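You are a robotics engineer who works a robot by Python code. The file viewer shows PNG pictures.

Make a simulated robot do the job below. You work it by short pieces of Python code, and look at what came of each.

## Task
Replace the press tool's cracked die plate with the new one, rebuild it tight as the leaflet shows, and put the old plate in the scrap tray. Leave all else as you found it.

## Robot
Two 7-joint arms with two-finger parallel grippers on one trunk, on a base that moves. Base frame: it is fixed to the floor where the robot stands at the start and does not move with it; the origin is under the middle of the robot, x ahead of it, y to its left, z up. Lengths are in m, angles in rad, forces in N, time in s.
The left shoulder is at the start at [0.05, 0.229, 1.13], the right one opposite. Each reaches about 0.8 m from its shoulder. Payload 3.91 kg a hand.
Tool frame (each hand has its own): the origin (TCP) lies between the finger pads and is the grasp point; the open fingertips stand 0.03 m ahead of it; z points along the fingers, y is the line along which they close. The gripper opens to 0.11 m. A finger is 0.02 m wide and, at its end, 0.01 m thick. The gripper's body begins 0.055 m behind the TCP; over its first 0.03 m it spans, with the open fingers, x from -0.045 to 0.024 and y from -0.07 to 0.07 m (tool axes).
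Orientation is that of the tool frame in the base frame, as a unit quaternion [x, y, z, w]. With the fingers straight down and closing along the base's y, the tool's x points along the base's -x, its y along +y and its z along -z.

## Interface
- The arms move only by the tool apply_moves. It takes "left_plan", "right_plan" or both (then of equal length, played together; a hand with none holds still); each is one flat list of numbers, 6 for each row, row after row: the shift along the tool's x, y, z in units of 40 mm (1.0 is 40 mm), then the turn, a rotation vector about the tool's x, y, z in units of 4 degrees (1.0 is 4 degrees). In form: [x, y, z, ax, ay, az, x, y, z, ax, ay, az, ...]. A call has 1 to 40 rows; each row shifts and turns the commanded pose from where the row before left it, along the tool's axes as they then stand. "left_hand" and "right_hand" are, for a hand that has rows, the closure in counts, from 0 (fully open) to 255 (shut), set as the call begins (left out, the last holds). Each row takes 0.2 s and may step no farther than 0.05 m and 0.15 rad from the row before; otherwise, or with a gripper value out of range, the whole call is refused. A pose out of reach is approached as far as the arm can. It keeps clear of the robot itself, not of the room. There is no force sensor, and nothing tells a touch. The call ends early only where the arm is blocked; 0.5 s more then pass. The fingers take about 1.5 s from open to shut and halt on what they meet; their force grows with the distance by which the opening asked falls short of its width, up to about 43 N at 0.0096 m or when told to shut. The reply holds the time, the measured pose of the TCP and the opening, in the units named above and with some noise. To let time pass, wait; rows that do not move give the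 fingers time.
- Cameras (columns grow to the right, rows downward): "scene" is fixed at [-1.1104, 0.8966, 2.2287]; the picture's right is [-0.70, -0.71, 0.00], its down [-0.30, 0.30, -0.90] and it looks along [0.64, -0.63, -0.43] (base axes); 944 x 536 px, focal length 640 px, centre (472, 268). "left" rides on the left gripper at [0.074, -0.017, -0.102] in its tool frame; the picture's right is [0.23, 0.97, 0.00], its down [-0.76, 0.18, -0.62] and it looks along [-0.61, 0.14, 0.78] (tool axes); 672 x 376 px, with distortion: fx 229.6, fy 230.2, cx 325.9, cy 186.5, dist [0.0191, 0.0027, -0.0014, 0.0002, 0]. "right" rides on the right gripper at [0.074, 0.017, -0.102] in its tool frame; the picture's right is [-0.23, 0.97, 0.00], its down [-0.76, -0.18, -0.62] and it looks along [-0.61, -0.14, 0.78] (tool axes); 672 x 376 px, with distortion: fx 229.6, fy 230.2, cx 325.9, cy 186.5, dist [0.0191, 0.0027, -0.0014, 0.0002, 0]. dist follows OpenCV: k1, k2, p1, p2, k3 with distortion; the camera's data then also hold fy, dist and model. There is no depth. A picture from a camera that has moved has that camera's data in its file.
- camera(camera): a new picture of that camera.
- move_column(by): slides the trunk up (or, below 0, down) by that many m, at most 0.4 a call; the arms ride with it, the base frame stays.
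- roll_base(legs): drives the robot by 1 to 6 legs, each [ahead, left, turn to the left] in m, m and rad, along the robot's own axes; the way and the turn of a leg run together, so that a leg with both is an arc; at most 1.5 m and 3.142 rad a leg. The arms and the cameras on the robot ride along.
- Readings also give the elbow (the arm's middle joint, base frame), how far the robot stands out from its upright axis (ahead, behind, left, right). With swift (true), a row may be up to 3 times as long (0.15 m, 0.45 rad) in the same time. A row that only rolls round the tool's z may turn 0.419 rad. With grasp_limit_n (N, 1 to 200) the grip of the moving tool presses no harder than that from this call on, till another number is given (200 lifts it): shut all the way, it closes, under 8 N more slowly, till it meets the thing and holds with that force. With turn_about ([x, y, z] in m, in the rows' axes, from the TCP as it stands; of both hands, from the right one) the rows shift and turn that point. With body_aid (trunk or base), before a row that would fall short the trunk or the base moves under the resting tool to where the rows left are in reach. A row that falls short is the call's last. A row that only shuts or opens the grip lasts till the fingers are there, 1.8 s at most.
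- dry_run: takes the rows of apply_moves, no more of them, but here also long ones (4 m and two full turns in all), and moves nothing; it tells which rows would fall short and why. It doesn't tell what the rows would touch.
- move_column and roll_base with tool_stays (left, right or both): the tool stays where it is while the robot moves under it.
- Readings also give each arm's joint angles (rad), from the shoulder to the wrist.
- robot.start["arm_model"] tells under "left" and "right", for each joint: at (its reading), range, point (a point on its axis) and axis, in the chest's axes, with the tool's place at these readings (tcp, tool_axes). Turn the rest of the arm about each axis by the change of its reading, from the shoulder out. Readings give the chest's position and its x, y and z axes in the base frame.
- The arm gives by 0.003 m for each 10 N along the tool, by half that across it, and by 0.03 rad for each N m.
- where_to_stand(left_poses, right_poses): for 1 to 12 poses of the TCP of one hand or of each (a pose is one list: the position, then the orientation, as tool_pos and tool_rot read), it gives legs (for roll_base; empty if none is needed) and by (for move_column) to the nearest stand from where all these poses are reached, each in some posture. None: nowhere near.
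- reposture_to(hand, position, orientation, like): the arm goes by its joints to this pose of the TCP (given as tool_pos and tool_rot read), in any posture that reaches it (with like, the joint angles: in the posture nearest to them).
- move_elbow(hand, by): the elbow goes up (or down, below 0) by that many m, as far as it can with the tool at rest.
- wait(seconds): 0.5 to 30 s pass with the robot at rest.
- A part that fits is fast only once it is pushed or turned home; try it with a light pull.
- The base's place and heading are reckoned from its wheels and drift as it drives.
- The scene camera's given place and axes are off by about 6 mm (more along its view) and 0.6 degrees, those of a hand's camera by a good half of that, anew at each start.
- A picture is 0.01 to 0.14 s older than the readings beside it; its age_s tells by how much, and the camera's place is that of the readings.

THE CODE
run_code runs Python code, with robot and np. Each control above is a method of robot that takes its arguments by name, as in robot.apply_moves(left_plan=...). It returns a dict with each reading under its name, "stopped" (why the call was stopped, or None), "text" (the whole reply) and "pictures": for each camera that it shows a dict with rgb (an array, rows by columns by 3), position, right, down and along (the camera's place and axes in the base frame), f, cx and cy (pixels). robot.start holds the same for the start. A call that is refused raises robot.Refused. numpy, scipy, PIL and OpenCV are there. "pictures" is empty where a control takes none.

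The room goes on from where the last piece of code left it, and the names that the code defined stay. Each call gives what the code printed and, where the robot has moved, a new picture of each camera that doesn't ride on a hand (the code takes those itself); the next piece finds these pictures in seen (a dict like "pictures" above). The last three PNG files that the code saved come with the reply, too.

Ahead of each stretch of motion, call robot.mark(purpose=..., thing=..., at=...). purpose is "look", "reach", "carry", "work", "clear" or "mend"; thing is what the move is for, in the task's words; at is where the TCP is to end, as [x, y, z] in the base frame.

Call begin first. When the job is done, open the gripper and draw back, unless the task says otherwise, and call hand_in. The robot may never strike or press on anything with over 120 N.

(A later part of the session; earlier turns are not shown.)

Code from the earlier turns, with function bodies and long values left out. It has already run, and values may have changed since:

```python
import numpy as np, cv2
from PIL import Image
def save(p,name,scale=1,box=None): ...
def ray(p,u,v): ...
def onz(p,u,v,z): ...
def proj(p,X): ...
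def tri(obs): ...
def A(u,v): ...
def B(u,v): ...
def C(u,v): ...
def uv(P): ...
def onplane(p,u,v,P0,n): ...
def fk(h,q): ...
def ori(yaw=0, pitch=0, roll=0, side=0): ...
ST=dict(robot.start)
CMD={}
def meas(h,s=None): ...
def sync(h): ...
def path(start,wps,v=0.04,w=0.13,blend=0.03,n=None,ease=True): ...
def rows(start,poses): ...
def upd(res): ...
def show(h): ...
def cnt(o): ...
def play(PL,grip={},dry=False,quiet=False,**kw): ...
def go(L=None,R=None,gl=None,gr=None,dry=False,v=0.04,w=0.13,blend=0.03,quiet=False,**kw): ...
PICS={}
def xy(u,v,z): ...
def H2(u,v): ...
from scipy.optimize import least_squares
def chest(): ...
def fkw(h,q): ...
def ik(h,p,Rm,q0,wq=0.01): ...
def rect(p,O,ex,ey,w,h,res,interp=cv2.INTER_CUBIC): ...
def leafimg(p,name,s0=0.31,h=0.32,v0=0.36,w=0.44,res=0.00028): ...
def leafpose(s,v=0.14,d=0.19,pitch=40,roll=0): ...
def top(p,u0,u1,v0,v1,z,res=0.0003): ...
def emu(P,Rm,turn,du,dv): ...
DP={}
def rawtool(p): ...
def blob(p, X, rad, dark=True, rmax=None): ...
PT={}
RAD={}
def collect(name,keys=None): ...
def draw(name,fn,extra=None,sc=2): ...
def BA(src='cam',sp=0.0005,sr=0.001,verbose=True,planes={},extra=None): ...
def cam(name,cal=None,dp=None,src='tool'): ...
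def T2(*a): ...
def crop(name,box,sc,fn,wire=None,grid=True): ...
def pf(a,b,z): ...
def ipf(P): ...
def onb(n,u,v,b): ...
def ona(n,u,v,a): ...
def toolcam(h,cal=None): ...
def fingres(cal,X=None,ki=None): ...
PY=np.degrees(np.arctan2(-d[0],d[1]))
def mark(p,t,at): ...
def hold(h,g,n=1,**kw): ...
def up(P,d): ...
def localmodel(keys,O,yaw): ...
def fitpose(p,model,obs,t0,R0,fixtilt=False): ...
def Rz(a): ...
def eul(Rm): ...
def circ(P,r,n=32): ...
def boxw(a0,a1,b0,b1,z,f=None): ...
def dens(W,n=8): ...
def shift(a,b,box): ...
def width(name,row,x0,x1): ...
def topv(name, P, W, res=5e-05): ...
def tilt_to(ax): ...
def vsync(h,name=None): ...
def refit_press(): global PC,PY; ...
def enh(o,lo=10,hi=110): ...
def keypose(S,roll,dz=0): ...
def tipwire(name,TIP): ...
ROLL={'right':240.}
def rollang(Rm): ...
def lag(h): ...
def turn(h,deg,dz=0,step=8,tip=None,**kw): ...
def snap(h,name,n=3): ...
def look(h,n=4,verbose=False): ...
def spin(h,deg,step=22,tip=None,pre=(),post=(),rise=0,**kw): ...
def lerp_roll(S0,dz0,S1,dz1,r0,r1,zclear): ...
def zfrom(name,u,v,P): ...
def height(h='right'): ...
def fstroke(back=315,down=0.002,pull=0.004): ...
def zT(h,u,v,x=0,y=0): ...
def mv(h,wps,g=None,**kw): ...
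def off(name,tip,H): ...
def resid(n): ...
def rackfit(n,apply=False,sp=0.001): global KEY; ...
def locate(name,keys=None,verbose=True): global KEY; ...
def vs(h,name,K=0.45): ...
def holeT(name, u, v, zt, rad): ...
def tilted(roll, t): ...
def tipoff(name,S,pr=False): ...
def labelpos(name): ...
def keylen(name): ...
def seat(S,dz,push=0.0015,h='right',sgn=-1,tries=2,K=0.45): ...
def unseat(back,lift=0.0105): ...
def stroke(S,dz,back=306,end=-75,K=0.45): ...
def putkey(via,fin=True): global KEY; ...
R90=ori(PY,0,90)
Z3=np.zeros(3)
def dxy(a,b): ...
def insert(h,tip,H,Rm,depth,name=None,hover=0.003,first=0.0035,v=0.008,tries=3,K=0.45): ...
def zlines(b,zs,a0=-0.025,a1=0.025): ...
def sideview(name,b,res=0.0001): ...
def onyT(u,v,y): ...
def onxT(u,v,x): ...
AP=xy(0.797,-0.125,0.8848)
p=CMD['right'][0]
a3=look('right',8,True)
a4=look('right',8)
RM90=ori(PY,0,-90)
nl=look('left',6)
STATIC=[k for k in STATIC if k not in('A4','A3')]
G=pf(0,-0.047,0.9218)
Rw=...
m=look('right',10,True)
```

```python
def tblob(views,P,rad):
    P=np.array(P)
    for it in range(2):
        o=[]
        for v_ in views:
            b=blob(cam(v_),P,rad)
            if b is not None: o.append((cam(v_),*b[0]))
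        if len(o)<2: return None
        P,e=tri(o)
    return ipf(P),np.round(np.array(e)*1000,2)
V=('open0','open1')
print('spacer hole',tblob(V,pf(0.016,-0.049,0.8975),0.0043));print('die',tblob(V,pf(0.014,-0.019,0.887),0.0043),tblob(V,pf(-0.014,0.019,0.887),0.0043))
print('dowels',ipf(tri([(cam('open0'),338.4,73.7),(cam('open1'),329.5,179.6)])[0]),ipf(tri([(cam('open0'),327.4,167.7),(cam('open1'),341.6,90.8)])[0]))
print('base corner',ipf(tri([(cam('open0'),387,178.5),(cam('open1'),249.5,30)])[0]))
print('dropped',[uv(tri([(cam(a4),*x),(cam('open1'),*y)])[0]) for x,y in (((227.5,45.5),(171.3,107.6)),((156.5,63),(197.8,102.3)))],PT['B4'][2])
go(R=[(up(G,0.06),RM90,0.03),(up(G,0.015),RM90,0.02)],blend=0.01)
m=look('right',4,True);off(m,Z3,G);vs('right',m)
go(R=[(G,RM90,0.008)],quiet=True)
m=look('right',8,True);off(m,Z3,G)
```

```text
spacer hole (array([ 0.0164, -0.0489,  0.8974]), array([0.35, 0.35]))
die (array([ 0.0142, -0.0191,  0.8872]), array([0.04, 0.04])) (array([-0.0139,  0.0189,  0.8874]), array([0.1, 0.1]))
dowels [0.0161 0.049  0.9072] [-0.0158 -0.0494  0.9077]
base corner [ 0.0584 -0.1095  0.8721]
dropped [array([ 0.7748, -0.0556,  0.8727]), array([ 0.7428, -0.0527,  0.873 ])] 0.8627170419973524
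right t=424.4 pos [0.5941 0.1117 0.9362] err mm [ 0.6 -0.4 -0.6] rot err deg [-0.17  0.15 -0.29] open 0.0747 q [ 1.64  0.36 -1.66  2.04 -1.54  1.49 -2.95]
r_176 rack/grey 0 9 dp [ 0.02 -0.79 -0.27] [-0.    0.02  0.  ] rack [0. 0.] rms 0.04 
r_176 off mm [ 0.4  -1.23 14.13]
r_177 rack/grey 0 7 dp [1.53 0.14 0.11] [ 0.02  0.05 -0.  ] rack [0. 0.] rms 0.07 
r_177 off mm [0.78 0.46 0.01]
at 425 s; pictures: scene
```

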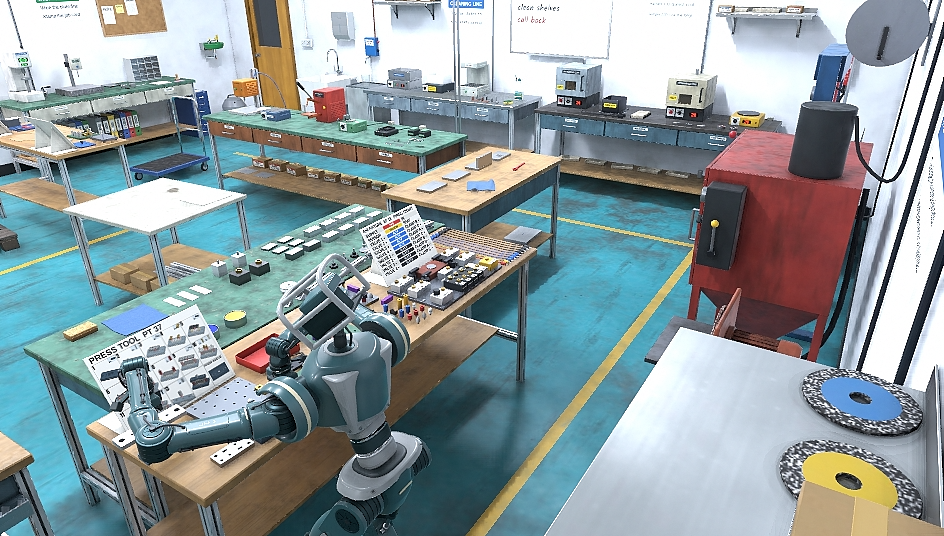

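```python
hold('right',255,quiet=True,grasp_limit_n=22);print(ST['right_opening'])
b1=look('right',8);d1=off(b1,Z3,G)
mark('carry','spacer (right)',xy(0.585,-0.285,0.905))
go(R=[(up(CMD['right'][0],0.008),None,0.005)],quiet=True)
b2=look('right',8);d=off(b2,Z3,G);print(ST['right_opening'])
Image.fromarray(np.hstack([crop(x,(300,90,420,230),4,None) for x in (b1,b2)])).save('a.png')
```

```text
0.0579
r_178 off mm [-0.22  0.47 -0.12]
r_179 off mm [0.3  0.1  7.47]
0.058
at 428 s; pictures: scene, a.png
```

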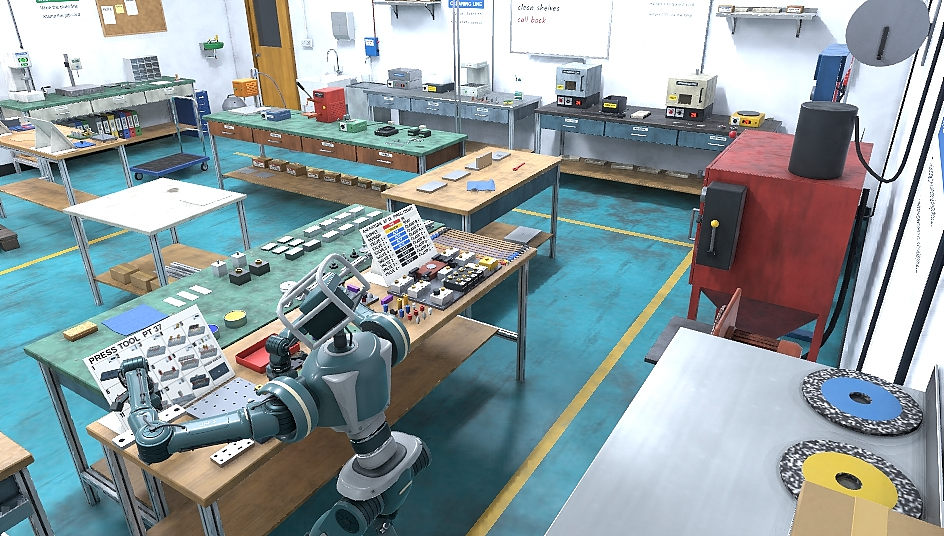

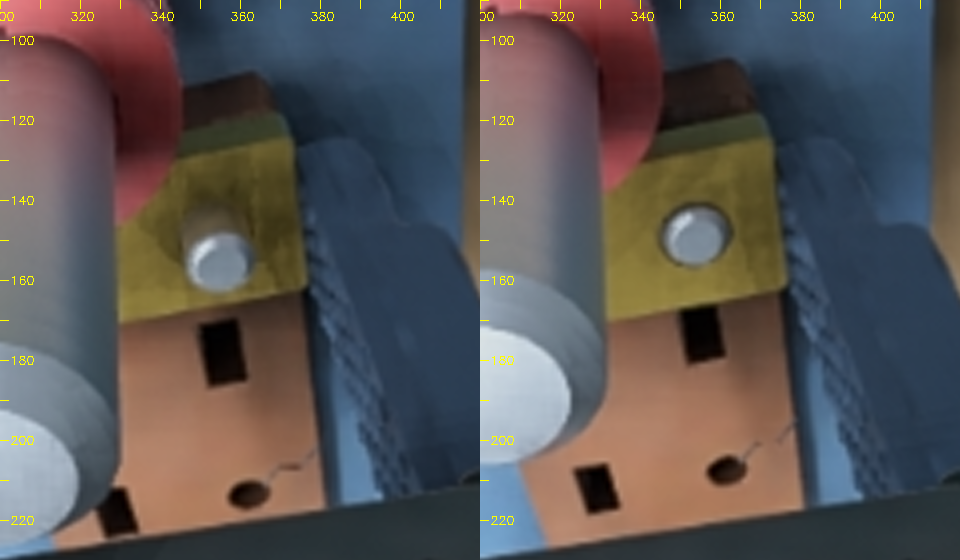

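```python
p=CMD['right'][0]
go(R=[(up(p,0.018),RM90,0.006)],quiet=True)
b3=look('right',6);off(b3,Z3,G);print(ST['right_opening'],shift(b2,b3,(340,116,374,138)))
BP=pf(0.084,-0.01,0.8485+0.9217-0.8873)
Rw=[(pf(0.04,-0.04,0.955),ori(PY,0,-78)),(pf(0.084,-0.015,0.95),ori(PY,0,-25)),(up(BP,0.035),ori(PY)),(up(BP,0.01),ori(PY),0.015),(up(BP,-0.0005),ori(PY),0.006)]
go(R=Rw,dry=True)
Image.fromarray(np.hstack([crop(x,(300,90,420,200),4,None) for x in (b2,b3)])).save('a.png')
```

```text
r_180 off mm [ 1.21 -0.11 24.76]
0.058 [-0.35 -0.12]
17 rows: every row is in reach
at 429 s; pictures: scene, a.png
```

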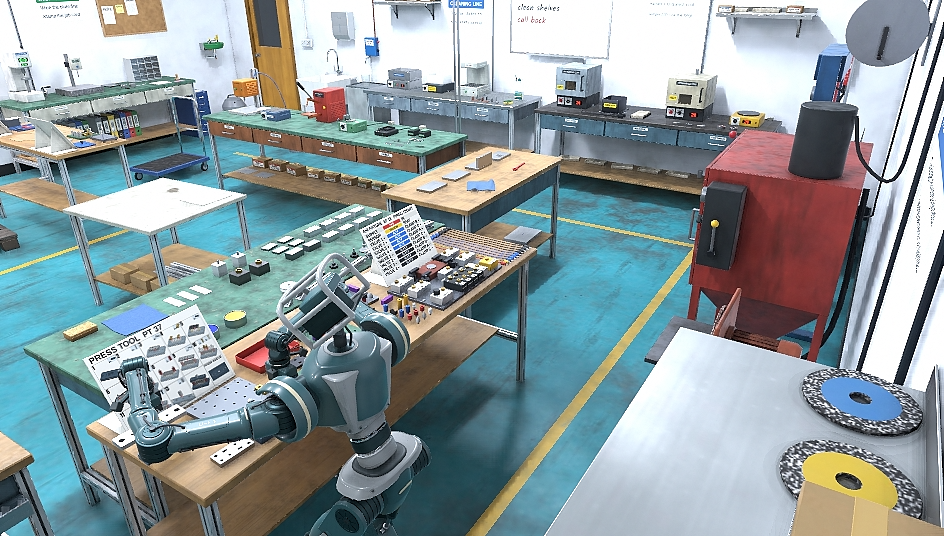

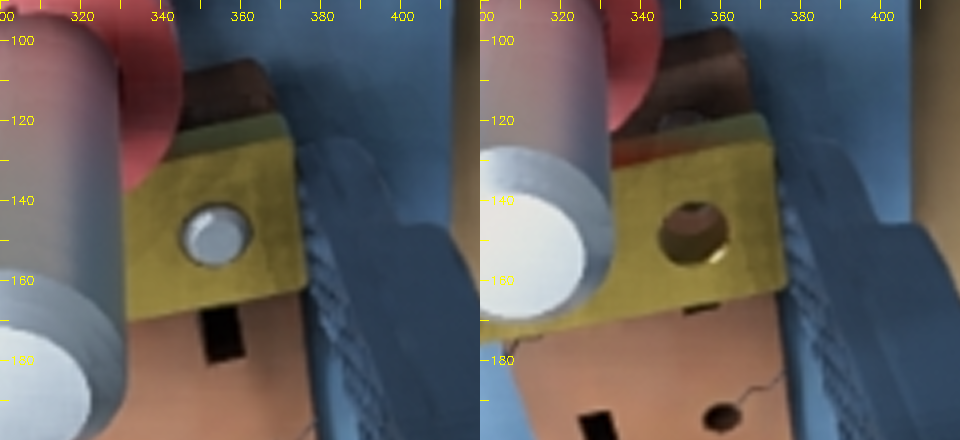

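```python
mark('carry','spacer (right)',BP)
go(R=[(up(CMD['right'][0],0.008),RM90,0.01)]+Rw,v=0.02,blend=0.012);ROLL['right']=0
b4=look('right',6,True);off(b4,Z3,BP)
if ST['right_opening']>0.05:
    mark('clear','spacer (right)',up(BP,0.05))
    hold('right',cnt(0.076),quiet=True,grasp_limit_n=200)
    b5=look('right',6);BPARK=(cam(b5)['T'],CMD['right'],b5)
    GD=pf(0,0,0.9075)
    Rw=[(up(BP,0.06),ori(PY)),(pf(0.075,0.0,0.975),ori(PY,0,35)),(pf(0.03,0,0.975),ori(PY,0,80)),(pf(0,0,0.965),R90),(up(GD,0.025),R90,0.015)]
    mark('reach','cracked die plate',GD)
    go(R=Rw,blend=0.015,w=0.145,quiet=True);ROLL['right']=90
    m=look('right',8,True);off(m,Z3,GD);vs('right',m,0.6)
    Image.fromarray(np.hstack([crop(b5,(230,0,460,230),3,None),crop(m,(230,0,460,230),3,None)])).save('a.png')
```

```text
right t=433.2 pos [0.6717 0.1629 0.8823] err mm [ 1.2  0.9 -0.1] rot err deg [0.   0.   0.08] open 0.058 q [ 1.58  0.22 -1.76  1.64 -1.58  1.38 -1.65]
r_181 rack/grey 2 2 dp [-0.45 -0.12 -0.17] [ 0.15 -0.   -0.05] rack [ 0. -0.] rms 0.06 
r_181 off mm [ 0.84  0.63 -0.77]
r_183 rack/grey 0 3 dp [1.21 1.25 0.18] [ 0.02  0.03 -0.  ] rack [0. 0.] rms 0.08 
r_183 off mm [ 1.29  2.32 22.68]
at 437 s; pictures: scene, a.png
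```

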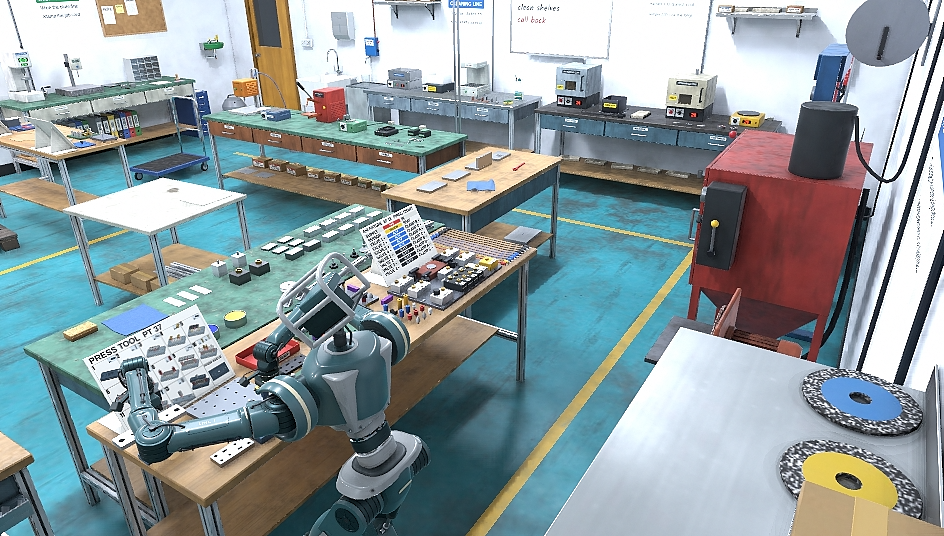

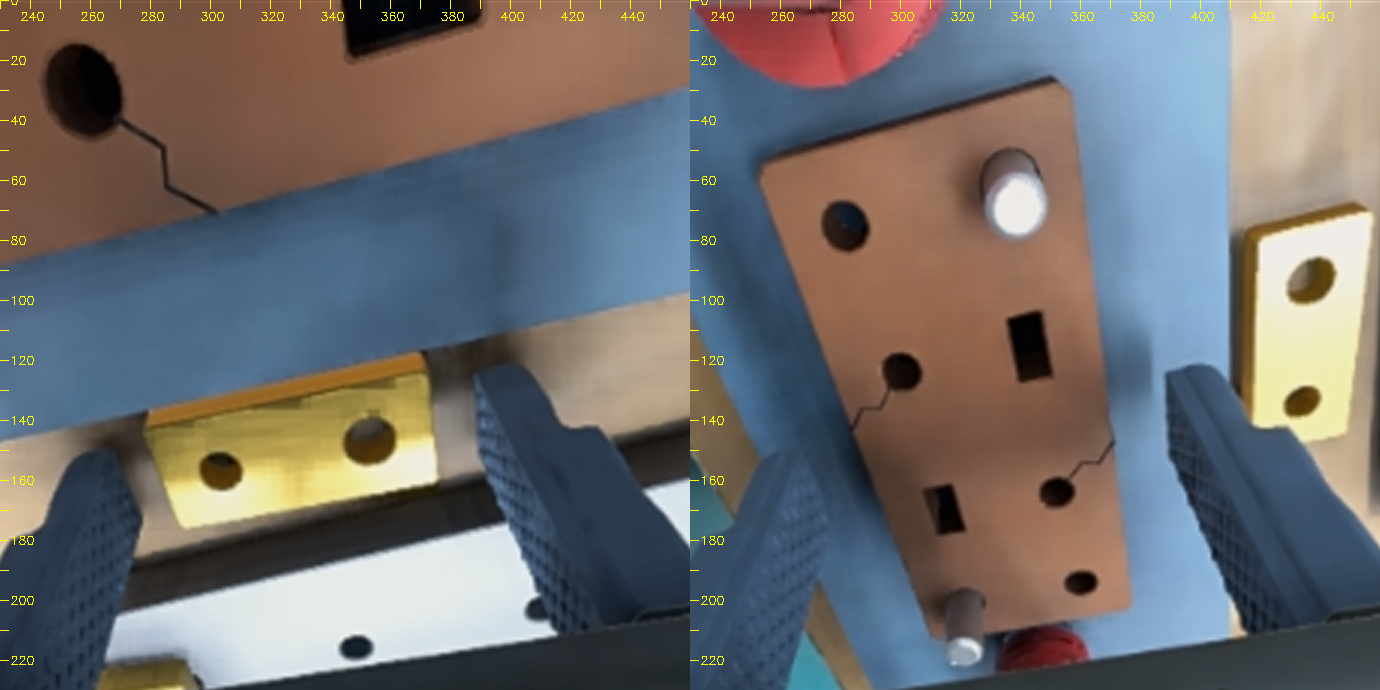

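```python
ZD=0.8873
for k,(a,b) in dict(oS1=(-.016,.049),oS2=(.016,-.049),oP1=(-.014,.019),oP2=(.014,-.019)).items(): PT[k]=pf(a,b,ZD);RAD[k]=0.0043
OLD=['oS1','oS2','oP1','oP2'];STATIC+=OLD;PT['oS1']=pf(-.016,.049,ZD)
locate(m);resid(m)
PT['bD']=onz(cam(m),437,93.3,0.8585);PT['bS']=onz(cam(m),433.8,133.7,0.8585);RAD['bD']=0.0052;RAD['bS']=0.0043
for k in ('bD','bS'):
    b=blob(cam(m),PT[k],RAD[k]);print(k,ipf(PT[k]),b)
    if b is not None: PT[k]=onz(cam(m),*b[0],0.8585)
print(ipf(PT['bD']),ipf(PT['bS']),np.linalg.norm(PT['bD']-PT['bS']))
STATIC+=['bD','bS']
d=off(m,Z3,GD)
go(R=[(GD,R90,0.009)],quiet=True)
m=look('right',4,True);off(m,Z3,GD)
hold('right',255,quiet=True);print(ST['right_opening'])
o1=look('right',8,True);off(o1,Z3,GD);resid(o1)
STATIC=[k for k in STATIC if k not in OLD]
mark('carry','cracked die plate',xy(0.925,-0.23,0.89))
go(R=[(up(CMD['right'][0],0.02),None,0.005)],quiet=True)
o2=look('right',6,True);d=off(o2,Z3,GD)
if d[2]>14:
    go(R=[(up(CMD['right'][0],0.022),None,0.005)],quiet=True)
o3=look('right',8,True);d=off(o3,Z3,GD)
Image.fromarray(np.hstack([crop(x,(230,0,460,230),2.5,None) for x in (o1,o2,o3)])).save('a.png')
```

```text
r_183 rack/grey 0 7 dp [0.92 1.36 0.23] [ 0.06 -0.02 -0.03] rack [0. 0.] rms 0.14 
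A2 [-0.12 -0.06]; B4 [0.12 0.15]; B3 [ 0.14 -0.03]; oS1 [0.1 0.1]; oS2 [-0.07 -0.12]; oP1 [-0.03 -0.18]; oP2 [-0.33  0.11]; 
bD [0.0822 0.0076 0.8585] (array([437.0445,  93.7486]), np.float64(0.010746716767257615))
bS [ 0.0819 -0.0242  0.8585] None
[0.0822 0.0073 0.8585] [ 0.0819 -0.0242  0.8585] 0.03146775352284901
r_183 off mm [ 1.02  2.48 22.73]
r_184 rack/grey 0 6 dp [ 0.34  0.65 -0.16] [ 0.01 -0.16 -0.09] rack [0. 0.] rms 0.20 
r_184 off mm [0.92 1.16 0.24]
0.0578
r_185 rack/grey 0 7 dp [ 0.32  1.23 -0.15] [ 0.03 -0.13 -0.09] rack [0. 0.] rms 0.22 
r_185 off mm [ 0.2   1.16 -0.35]
B4 [0.05 0.02]; B3 [-0.01  0.05]; oS1 [0.08 0.19]; oP1 [-0.1  -0.37]; oP2 [-0.65  0.  ]; bD [ 0.24 -0.01]; bS [-0.04 -0.11]; 
r_186 rack/grey 0 4 dp [ 0.46  0.32 -0.65] [ 0.01 -0.01 -0.13] rack [0. 0.] rms 0.08 
r_186 off mm [-0.    2.19 20.15]
r_187 rack/grey 0 5 dp [0.2  0.89 0.63] [ 0.03 -0.02 -0.18] rack [0. 0.] rms 0.11 
r_187 off mm [ 0.58  1.15 42.83]
at 443 s; pictures: scene, a.png
```

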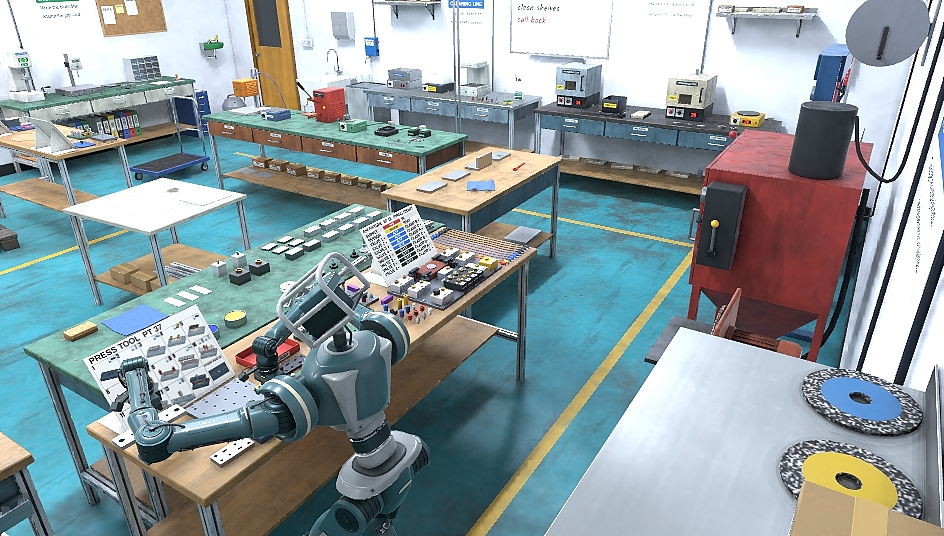

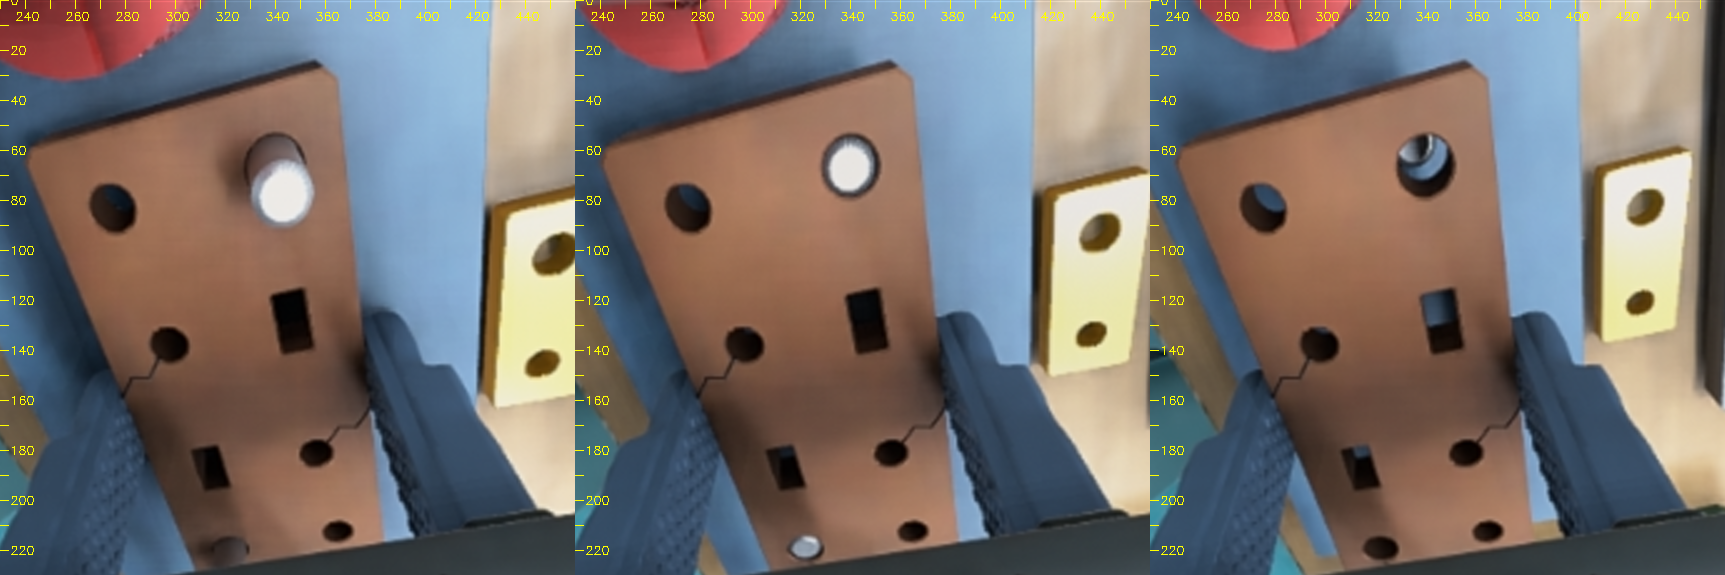

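```python
OLDT=(cam(o1)['T'],o1,o2,o3)
RT=ori(17,9,90);TP=xy(0.928,-0.235,0.8515+0.036*np.cos(np.radians(9))+0.0046)
p=CMD['right'][0]
Rw=[(up(p,0.012),R90,0.015),(pf(0.11,-0.01,0.975),R90),(xy(0.85,-0.19,0.975),ori(15,6,90)),(up(TP,0.065),RT),(up(TP,0.03),RT,0.02)]
go(R=Rw,dry=True);go(R=Rw+[(TP,RT)],dry=True)
mark('carry','cracked die plate',TP)
go(R=Rw,blend=0.03)
t1=look('right',6,True);crop(t1,(60,0,620,240),2.5,'a.png')
```

```text
15 rows: every row is in reach
15 rows: every row is in reach
right t=446.7 pos [ 0.9571 -0.014   0.9235] err mm [-0.1 -0.5  1.8] rot err deg [-0.01 -0.02 -0.28] open 0.0578 q [ 1.59  0.39 -1.73  0.79 -1.51  1.33 -1.22]
no holes seen in r_188
at 447 s; pictures: scene, a.png
```

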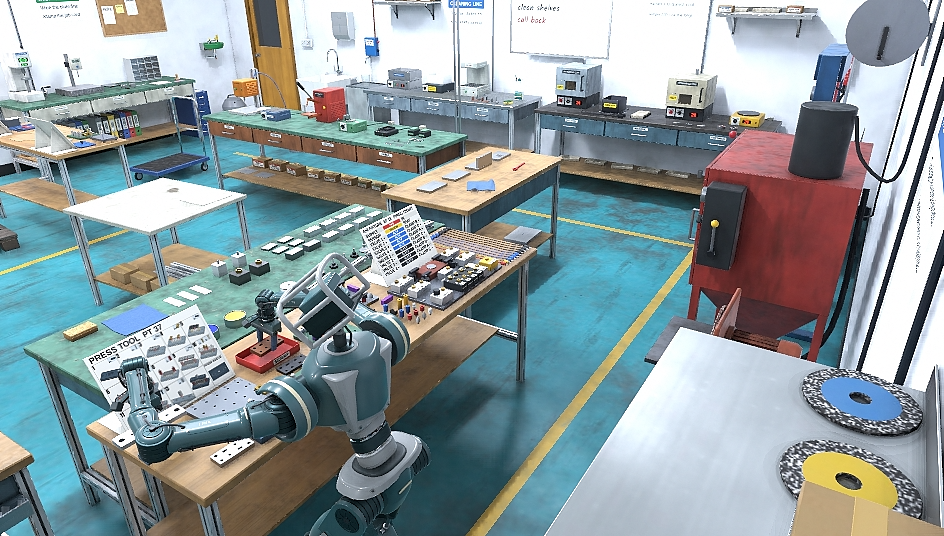

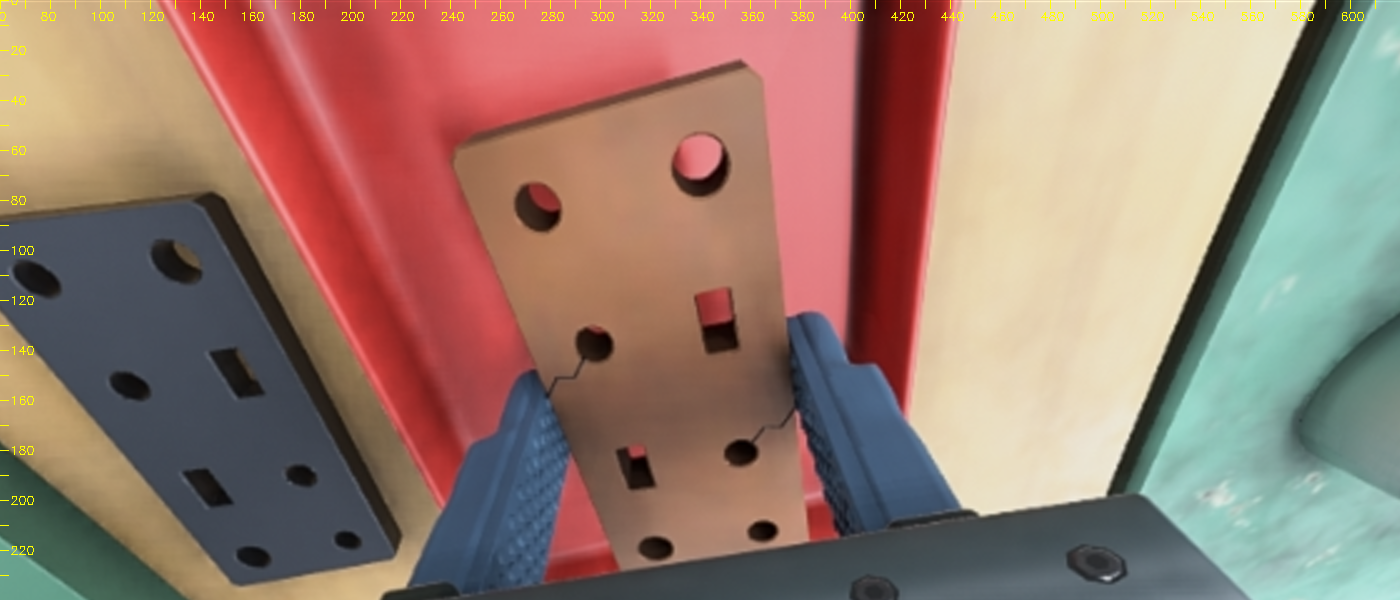

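```python
print(uv(onz(cam(t1),180,100,0.878)),uv(onz(cam(t1),431,100,0.878)),uv(onz(cam(t1),290,222,0.852)),uv(onz(cam(t1),401,100,0.852)))
for lean in (2,4,6,9):
    RT=ori(17,lean,90);TP=xy(0.922,-0.235,0.8515+0.036+0.029*np.sin(np.radians(lean)))
    t=robot.dry_run(right_plan=rows(CMD['right'],path(CMD['right'],[(up(TP,0.012),RT,0.012),(TP,RT,0.006)])))['text'];print(lean,t[:80])
    if 'every row' in t: break
go(R=[(up(TP,0.012),RT,0.012),(up(TP,-0.0008),RT,0.006)],blend=0.005)
mark('clear','cracked die plate',up(TP,0.07))
hold('right',cnt(0.076),quiet=True)
t2=look('right',4)
GN=xy(0.60,0.206,0.8845)
Rw=[(up(TP,0.06),RT),(xy(0.80,-0.15,1.03),ori(12,0,90)),(pf(0.03,0.03,1.05),R90),(xy(0.60,0.19,1.04),tilted(90,-4)),(xy(0.60,0.20,0.96),tilted(90,-4))]
go(R=Rw,dry=True);go(R=Rw+[(GN,R90)],dry=True)
crop(t2,(160,0,520,240),2,'a.png')
```

```text
[ 0.8555 -0.1913  0.878 ] [ 1.0074 -0.2238  0.878 ] [ 0.8833 -0.3291  0.852 ] [ 0.9979 -0.2292  0.852 ]
2 every row is in reach
right t=448.1 pos [ 0.9526 -0.0152  0.8897] err mm [ 1.2 -0.3  2. ] rot err deg [-0.05 -0.05  0.15] open 0.0578 q [ 1.52  0.28 -1.72  0.56 -1.46  1.41 -1.34]
no holes seen in r_189
19 rows: every row is in reach
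21 rows: every row is in reach
at 450 s; pictures: scene, a.png
```

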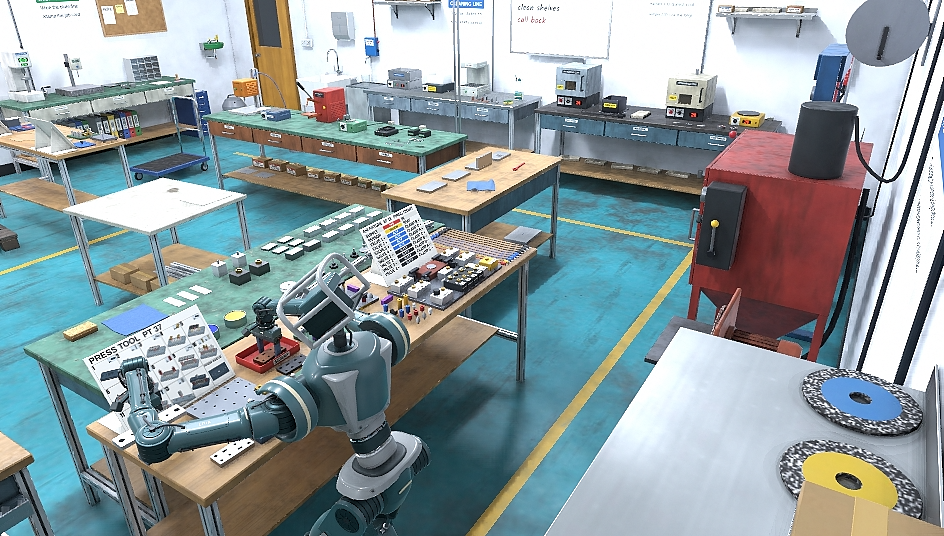

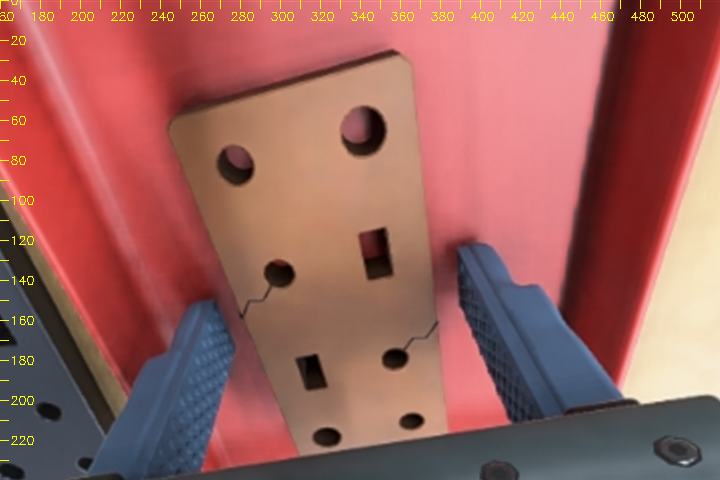

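```python
mark('reach','new die plate',GN)
go(R=[(up(TP,0.06),RT),(xy(0.80,-0.15,1.03),ori(12,0,90)),(pf(0.01,0.02,1.04),R90)],blend=0.05,quiet=True)
m=look('right',10,True);PICS['shoe']=PICS[m];DP['shoe']=DP[m];vs('right',m,0.5)
crop(m,(240,0,440,200),4,'a.png',[circ(pf(s*0.016,s*0.049,0.9075),.004) for s in (1,-1)]+[circ(pf(-s*0.016,s*0.049,0.8715),.004) for s in (1,-1)])
go(R=[(xy(0.60,0.18,1.035),R90),(xy(0.60,0.203,1.0),R90),(xy(0.60,0.205,0.925),R90,0.025)],blend=0.03)
m=look('right',8,True);crop(m,(220,0,560,240),3,'b.png')
```

```text
r_190 rack/grey 0 10 dp [1.89 2.3  0.2 ] [ 0.03 -0.08 -0.13] rack [0. 0.] rms 0.15 
right t=455.2 pos [0.5357 0.3376 0.9231] err mm [-0.5 -0.9 -1.9] rot err deg [-0.07 -0.09  0.03] open 0.0757 q [ 1.57 -0.41 -1.64  1.21 -1.55  1.5   0.13]
r_191 rack/grey 0 9 dp [0.98 1.31 0.86] [ 0.   -0.04 -0.1 ] rack [0. 0.] rms 0.06
at 455 s; pictures: scene, a.png, b.png
```

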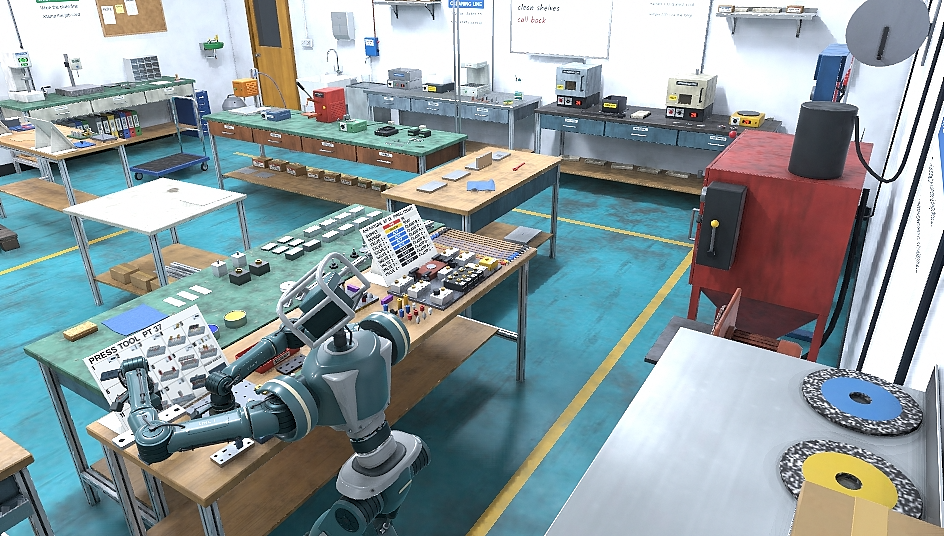

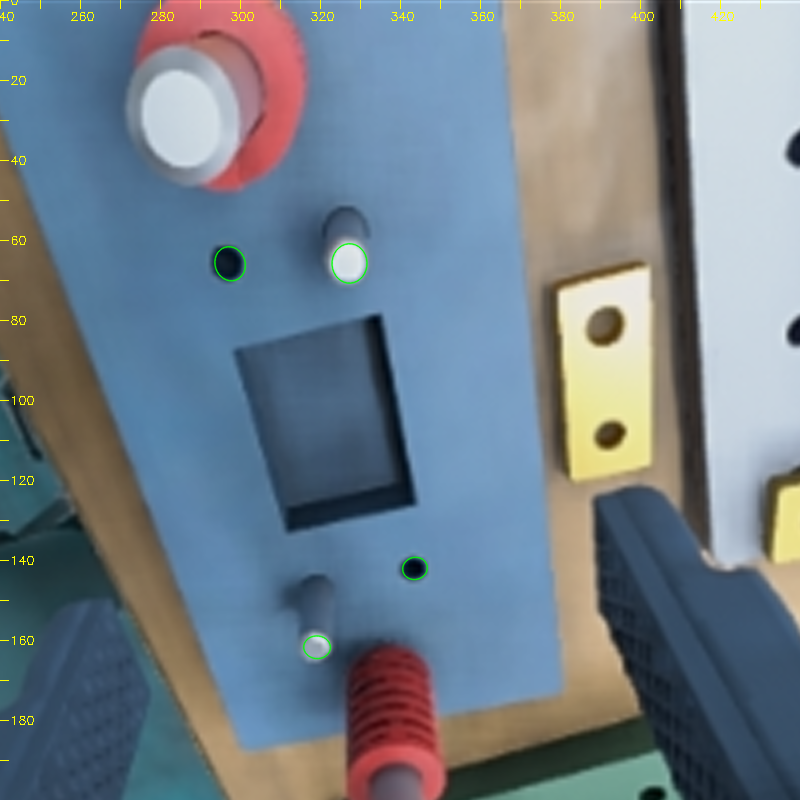

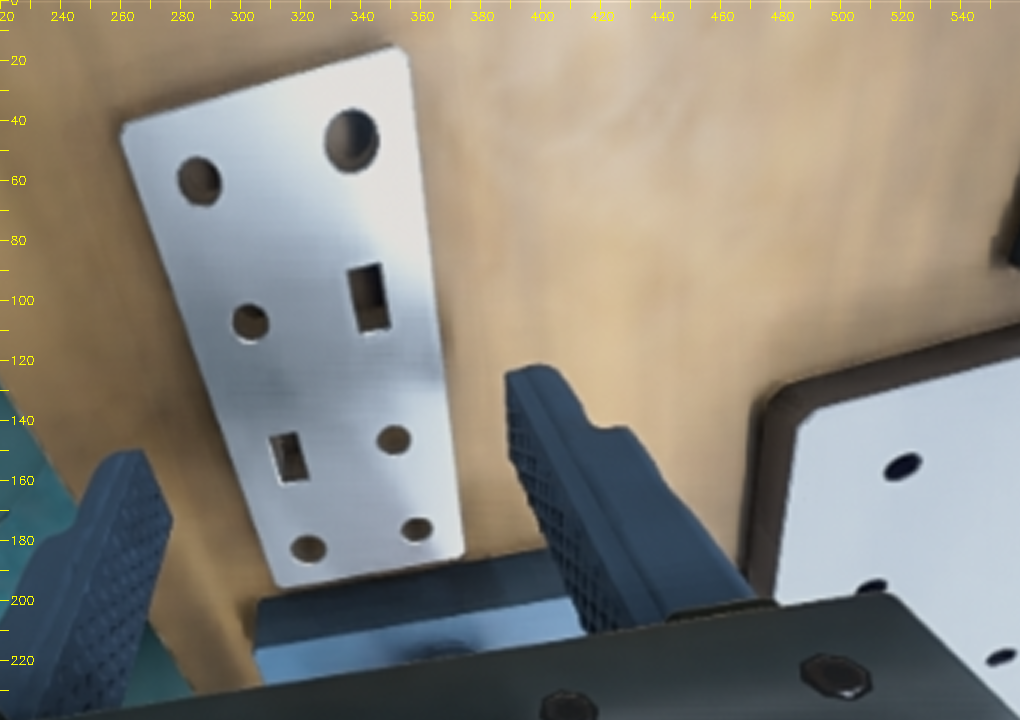

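```python
PM=dict(S1=(-.016,.049,0),D1=(.016,.049,0),P1=(-.014,.019,0),P2=(.014,-.019,0),D2=(-.016,-.049,0),S2=(.016,-.049,0));PM={k:np.array(x) for k,x in PM.items()}
PR=dict(S1=.0043,D1=.0052,P1=.0043,P2=.0043,D2=.0052,S2=.0043)
def edgefit(p,X,Rp,rad):
    # circle fit on the strongest radial edge, in the plane (X, Rp[:,0], Rp[:,1])
    t=np.linspace(0,2*np.pi,48,endpoint=False);rs=np.linspace(rad*0.6,rad*1.45,40);X=np.array(X,float);img=p['rgb'].astype(np.float32)
    for it in range(3):
        D=np.outer(np.cos(t),Rp[:,0])+np.outer(np.sin(t),Rp[:,1]);Q=X+D[:,None,:]*rs[None,:,None]
        U=proj(p,Q.reshape(-1,3)).astype(np.float32).reshape(48,40,2);I=cv2.remap(img,U[...,0],U[...,1],cv2.INTER_CUBIC)
        g=np.linalg.norm(np.gradient(cv2.GaussianBlur(I,(5,1),1.2),axis=1),axis=2)*np.exp(-((rs-rad)/(rad*(0.5 if it==0 else 0.2)))**2);r=rs[g.argmax(1)];w=g.max(1);w=np.minimum(w/np.median(w),1)
        s=least_squares(lambda x:w*(x[0]*np.cos(t)+x[1]*np.sin(t)+x[2]-r)/0.0001,[0,0,rad],loss='cauchy',x_scale=0.001);X=X+Rp[:,0]*s.x[0]+Rp[:,1]*s.x[1]
    return X,s.x[2],np.median(np.abs(s.fun))*0.1
def platefit(p,t0,R0,keys=None,model=PM,rads=PR,fixz=False):
    t,Rp=np.array(t0,float),R0
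    for it in range(2):
        o={};rr={}
        for k in keys or model:
            X,r,e=edgefit(p,t+Rp@model[k],Rp,rads[k])
            if e<0.15 and abs(r-rads[k])<0.0006: o[k]=proj(p,X)[0];rr[k]=round(r*2000,1)
        t,Rp,e=fitpose(p,model,o,t,Rp,fixtilt=fixz)
    return t,Rp,e,rr
o=dict(S1=(286.5,60.3),D1=(337.3,46.7),P1=(303.7,107.7),P2=(351.3,146.5),D2=(322.8,182.7),S2=(359,176.2))
t,Rp,e=fitpose(cam(m),PM,o,xy(0.6,0.206,0.8635),Rz(PY),True);t,Rp,e,rr=platefit(cam(m),t,Rp,fixz=True);print(uv(t),eul(Rp),e,rr)
vs('right',m,0.5)
RN=ori(eul(Rp)[2],0,90);GN=np.array([t[0],t[1],0.8845])+dxy(0,-0.002)
go(R=[(GN,RN)],dry=True)
go(R=[(up(GN,0.015),RN,0.015),(GN,RN,0.009)],quiet=True)
m=look('right',4,True);off(m,Z3,GN)
hold('right',255,quiet=True);print(ST['right_opening'])
n1=look('right',6)
p=CMD['right'][0]
mark('carry','new die plate',GD)
Rw=[(up(p,0.02),RN,0.012),(up(p,0.11)+dxy(0,-0.003),R90),(up(p,0.15)+dxy(0,-0.03),R90),(pf(0,0.03,1.04),R90),(pf(0,0,1.02),R90),(pf(0,0,0.965),R90,0.025),(pf(0,0,0.950),R90,0.01)]
go(R=Rw,dry=True)
```

```text
[0.6014 0.2065 0.863 ] [ 0.   -0.    9.19] 0.057022332357797925 {'S1': np.float64(8.8), 'D1': np.float64(10.8), 'P1': np.float64(8.5), 'P2': np.float64(8.6), 'D2': np.float64(10.4), 'S2': np.float64(8.6)}
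1 rows: every row is in reach
r_192 rack/grey 0 3 dp [ 0.77  2.04 -0.01] [ 0.02  0.01 -0.02] rack [0. 0.] rms 0.04 
r_192 off mm [-0.36 -0.01  0.39]
0.0576
14 rows: every row is in reach
at 458 s; pictures: scene
```

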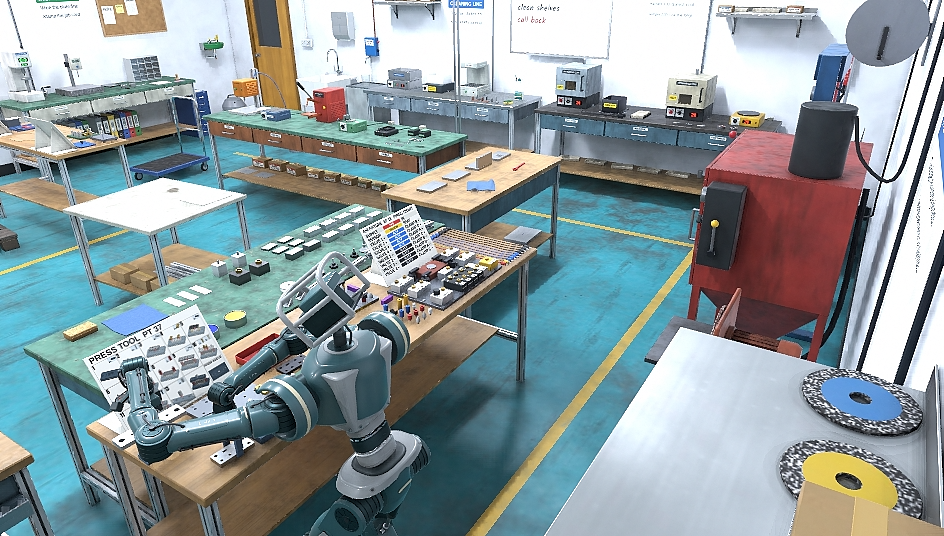

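```python
import inspect
print([ (np.round(w[0],4), np.round(eul(w[1]),1)) for w in Rw])
print(PM, PR)
print(OLDT)
print(GD, GN)
```

```text
[(array([0.5375, 0.3383, 0.9045]), array([180. ,   0. ,  99.2])), (array([0.538 , 0.3353, 0.9945]), array([180. ,   0. ,  99.2])), (array([0.5423, 0.3087, 1.0345]), array([180. ,   0. ,  99.2])), (array([0.5812, 0.1881, 1.04  ]), array([180. ,   0. ,  99.2])), (array([0.586 , 0.1585, 1.02  ]), array([180. ,   0. ,  99.2])), (array([0.586 , 0.1585, 0.965 ]), array([180. ,   0. ,  99.2])), (array([0.586 , 0.1585, 0.95  ]), array([180. ,   0. ,  99.2]))]
{'S1': array([-0.016,  0.049,  0.   ]), 'D1': array([0.016, 0.049, 0.   ]), 'P1': array([-0.014,  0.019,  0.   ]), 'P2': array([ 0.014, -0.019,  0.   ]), 'D2': array([-0.016, -0.049,  0.   ]), 'S2': array([ 0.016, -0.049,  0.   ])} {'S1': 0.0043, 'D1': 0.0052, 'P1': 0.0043, 'P2': 0.0043, 'D2': 0.0052, 'S2': 0.0043}
((array([0.586 , 0.1596, 0.9071]), array([[-0.159 ,  0.9873,  0.0012],
       [ 0.9873,  0.159 , -0.0039],
       [-0.004 ,  0.0006, -1.    ]])), 'r_185', 'r_186', 'r_187')
[0.586  0.1585 0.9075] [0.5375 0.3383 0.8845]
at 458 s; pictures: none, as the robot has not moved
```

```python
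print(n1, CMD['right'][0], CMD['left'][0])
go(R=Rw)
n2=look('right',verbose=True)
print(cam(n2)['T'][0], ipf(cam(n2)['T'][0]))
o3=OLDT[3]
print(ipf(cam(o3)['T'][0]))
a=crop(n2,(150,20,520,260),2.6,None);b=crop(o3,(150,20,520,260),2.6,None)
Image.fromarray(np.vstack([a,b])).save('a.png')
```

```text
r_193 [0.5375 0.3383 0.8845] [0.6582 0.5166 1.01  ]
right t=461.0 pos [0.584  0.1575 0.9511] err mm [-2.  -1.   1.1] rot err deg [-0.01  0.16  0.03] open 0.0576 q [ 1.58  0.21 -1.53  1.92 -1.55  1.61  0.21]
r_194 rack/grey 0 5 dp [1.09 1.03 0.27] [ 0.02 -0.03 -0.04] rack [0. 0.] rms 0.11 
[0.5851 0.1585 0.9514] [-0.0009  0.0002  0.9514]
[0.0006 0.0012 0.9503]
at 461 s; pictures: scene, a.png
```

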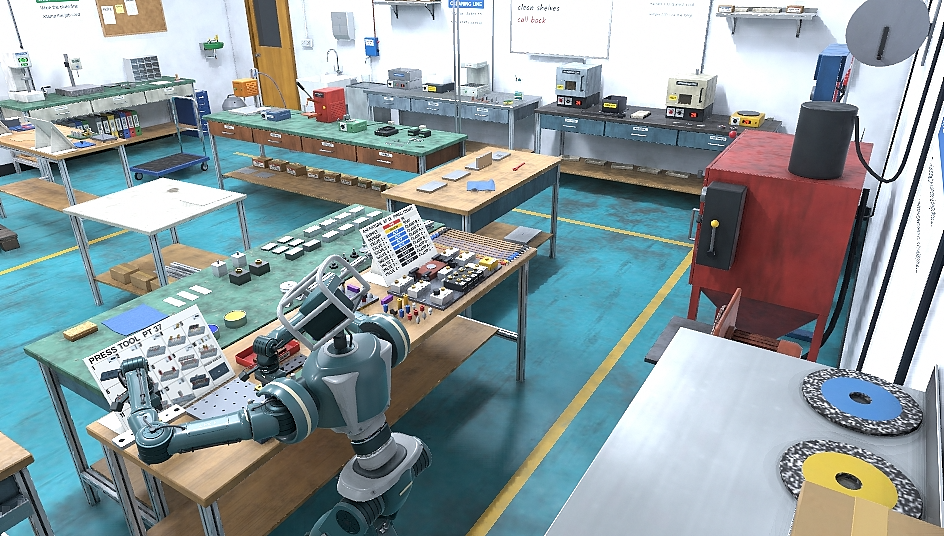

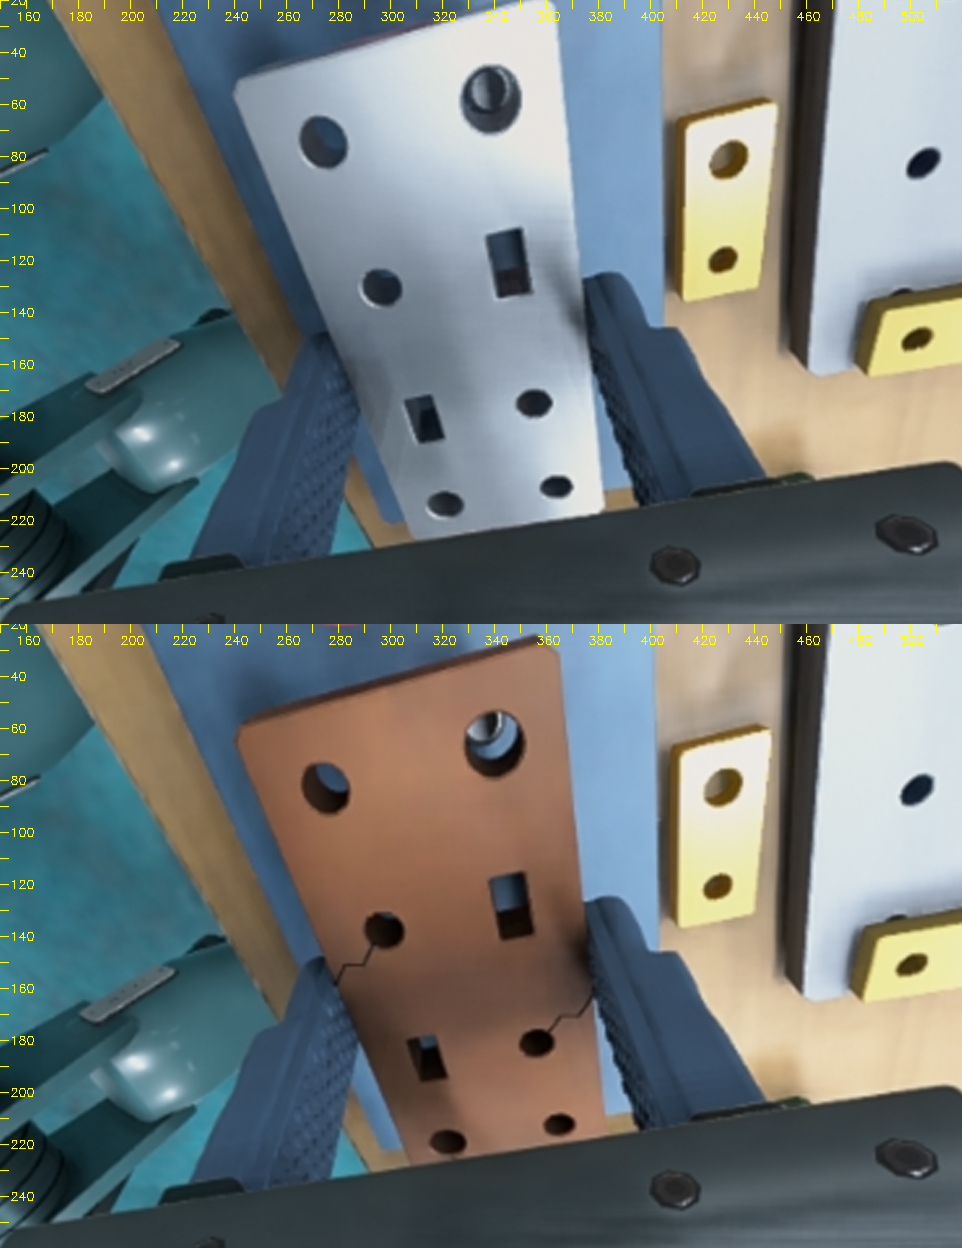

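```python
Rp0=Rz(PY)
print(Rp0)
for nm,dz,db in ((OLDT[1],0.0205,0),(OLDT[2],0.0205,0),(o3,0.0205,-0.001),(n2,0.0218,0.002)):
    p=cam(nm);T=p['T'][0]
    t0=up(T,-dz)+dxy(0,db)
    try:
        t,Rp,e,rr=platefit(p,t0,Rp0)
        print(nm,(ipf(t)*1000).round(2),np.round(eul(Rp),2),e,rr,' rel TCP',((ipf(t)-ipf(T))*1000).round(2))
        for k in ('D1','D2'): print('   ',k,(ipf(t+Rp@PM[k])*1000).round(2), 'bottom',(ipf(t+Rp@(PM[k]-[0,0,0.0155]))*1000).round(2))
    except Exception as ex: print(nm,ex)
```

```text
[[ 0.9871 -0.1601  0.    ]
 [ 0.1601  0.9871  0.    ]
 [ 0.      0.      1.    ]]
r_185 [  0.22   0.24 887.65] [-0.4   0.32  9.45] 0.10220881236208186 {'S1': np.float64(8.8), 'D1': np.float64(11.0), 'P1': np.float64(8.6), 'P2': np.float64(8.7), 'D2': np.float64(10.6), 'S2': np.float64(8.7)}  rel TCP [  0.02  -0.92 -19.5 ]
    D1 [ 16.01  49.31 887.22] bottom [ 15.92  49.2  871.72]
    D2 [-15.57 -48.83 888.08] bottom [-15.66 -48.93 872.58]
r_186 [  0.1    1.48 908.61] [ 0.5  -0.83  9.21] 0.09523314432128753 {'S1': np.float64(8.8), 'D1': np.float64(10.8), 'P1': np.float64(8.7), 'P2': np.float64(8.6), 'D2': np.float64(9.5), 'S2': np.float64(8.7)}  rel TCP [  0.1   -0.71 -19.04]
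    D1 [ 16.09  50.48 909.27] bottom [ 16.31  50.61 893.77]
    D2 [-15.89 -47.52 907.95] bottom [-15.67 -47.38 892.45]
r_187 [  0.66   0.35 931.09] [-0.06  0.03  9.19] 0.07868524011028474 {'S1': np.float64(8.9), 'D1': np.float64(10.5), 'P1': np.float64(8.6), 'P2': np.float64(8.6), 'D2': np.float64(10.4), 'S2': np.float64(8.7)}  rel TCP [  0.08  -0.8  -19.25]
    D1 [ 16.67  49.35 931.03] bottom [ 16.67  49.33 915.53]
    D2 [-15.36 -48.64 931.14] bottom [-15.37 -48.66 915.64]
r_194 [ -0.84   2.45 929.3 ] [ 0.04 -0.32  9.2 ] 0.04124133088390068 {'S1': np.float64(8.8), 'D1': np.float64(10.7), 'P1': np.float64(8.6), 'P2': np.float64(8.6), 'D2': np.float64(10.3), 'S2': np.float64(8.7)}  rel TCP [  0.05   2.23 -22.07]
    D1 [ 15.17  51.45 929.42] bottom [ 15.25  51.46 913.92]
    D2 [-16.85 -46.55 929.17] bottom [-16.77 -46.54 913.67]
at 461 s; pictures: none, as the robot has not moved
```

```python
p=cam(n2);T,Rt=p['T']
t,Rp,e,rr=platefit(p,up(T,-0.0218)+dxy(0,0.002),Rp0)
tipN=Rt.T@(up(t,-0.0156)-T);print(tipN)
HN=pf(0.0001,0.0001,0.9075)
mark('carry','new die plate',up(HN,-0.036)-R90@tipN)
ok,n3=insert('right',tipN,HN,R90,0.0035,name=n2)
print(ok)
p=cam(n3);T,Rt=p['T']
t,Rp,e,rr=platefit(p,up(T,-0.0218)+dxy(0,0.002),Rp0);print((ipf(t)*1000).round(2),np.round(eul(Rp),2),e,((ipf(t)-ipf(T))*1000).round(2))
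crop(n3,(150,10,520,260),2.6,'a.png');
```

```text
[0.0022 0.0001 0.0377]
r_194 off mm [-0.94  2.35  6.2 ]
r_195 off mm [ 1.23 -0.62  0.9 ]
at the mouth: sliding in
r_196 off mm [-1.25 -0.39 -3.76]
True
[ -1.12  -0.29 919.35] [ 0.02 -0.17  9.17] 0.0598933379072665 [ -0.02   2.23 -22.07]
at 463 s; pictures: scene, a.png
```

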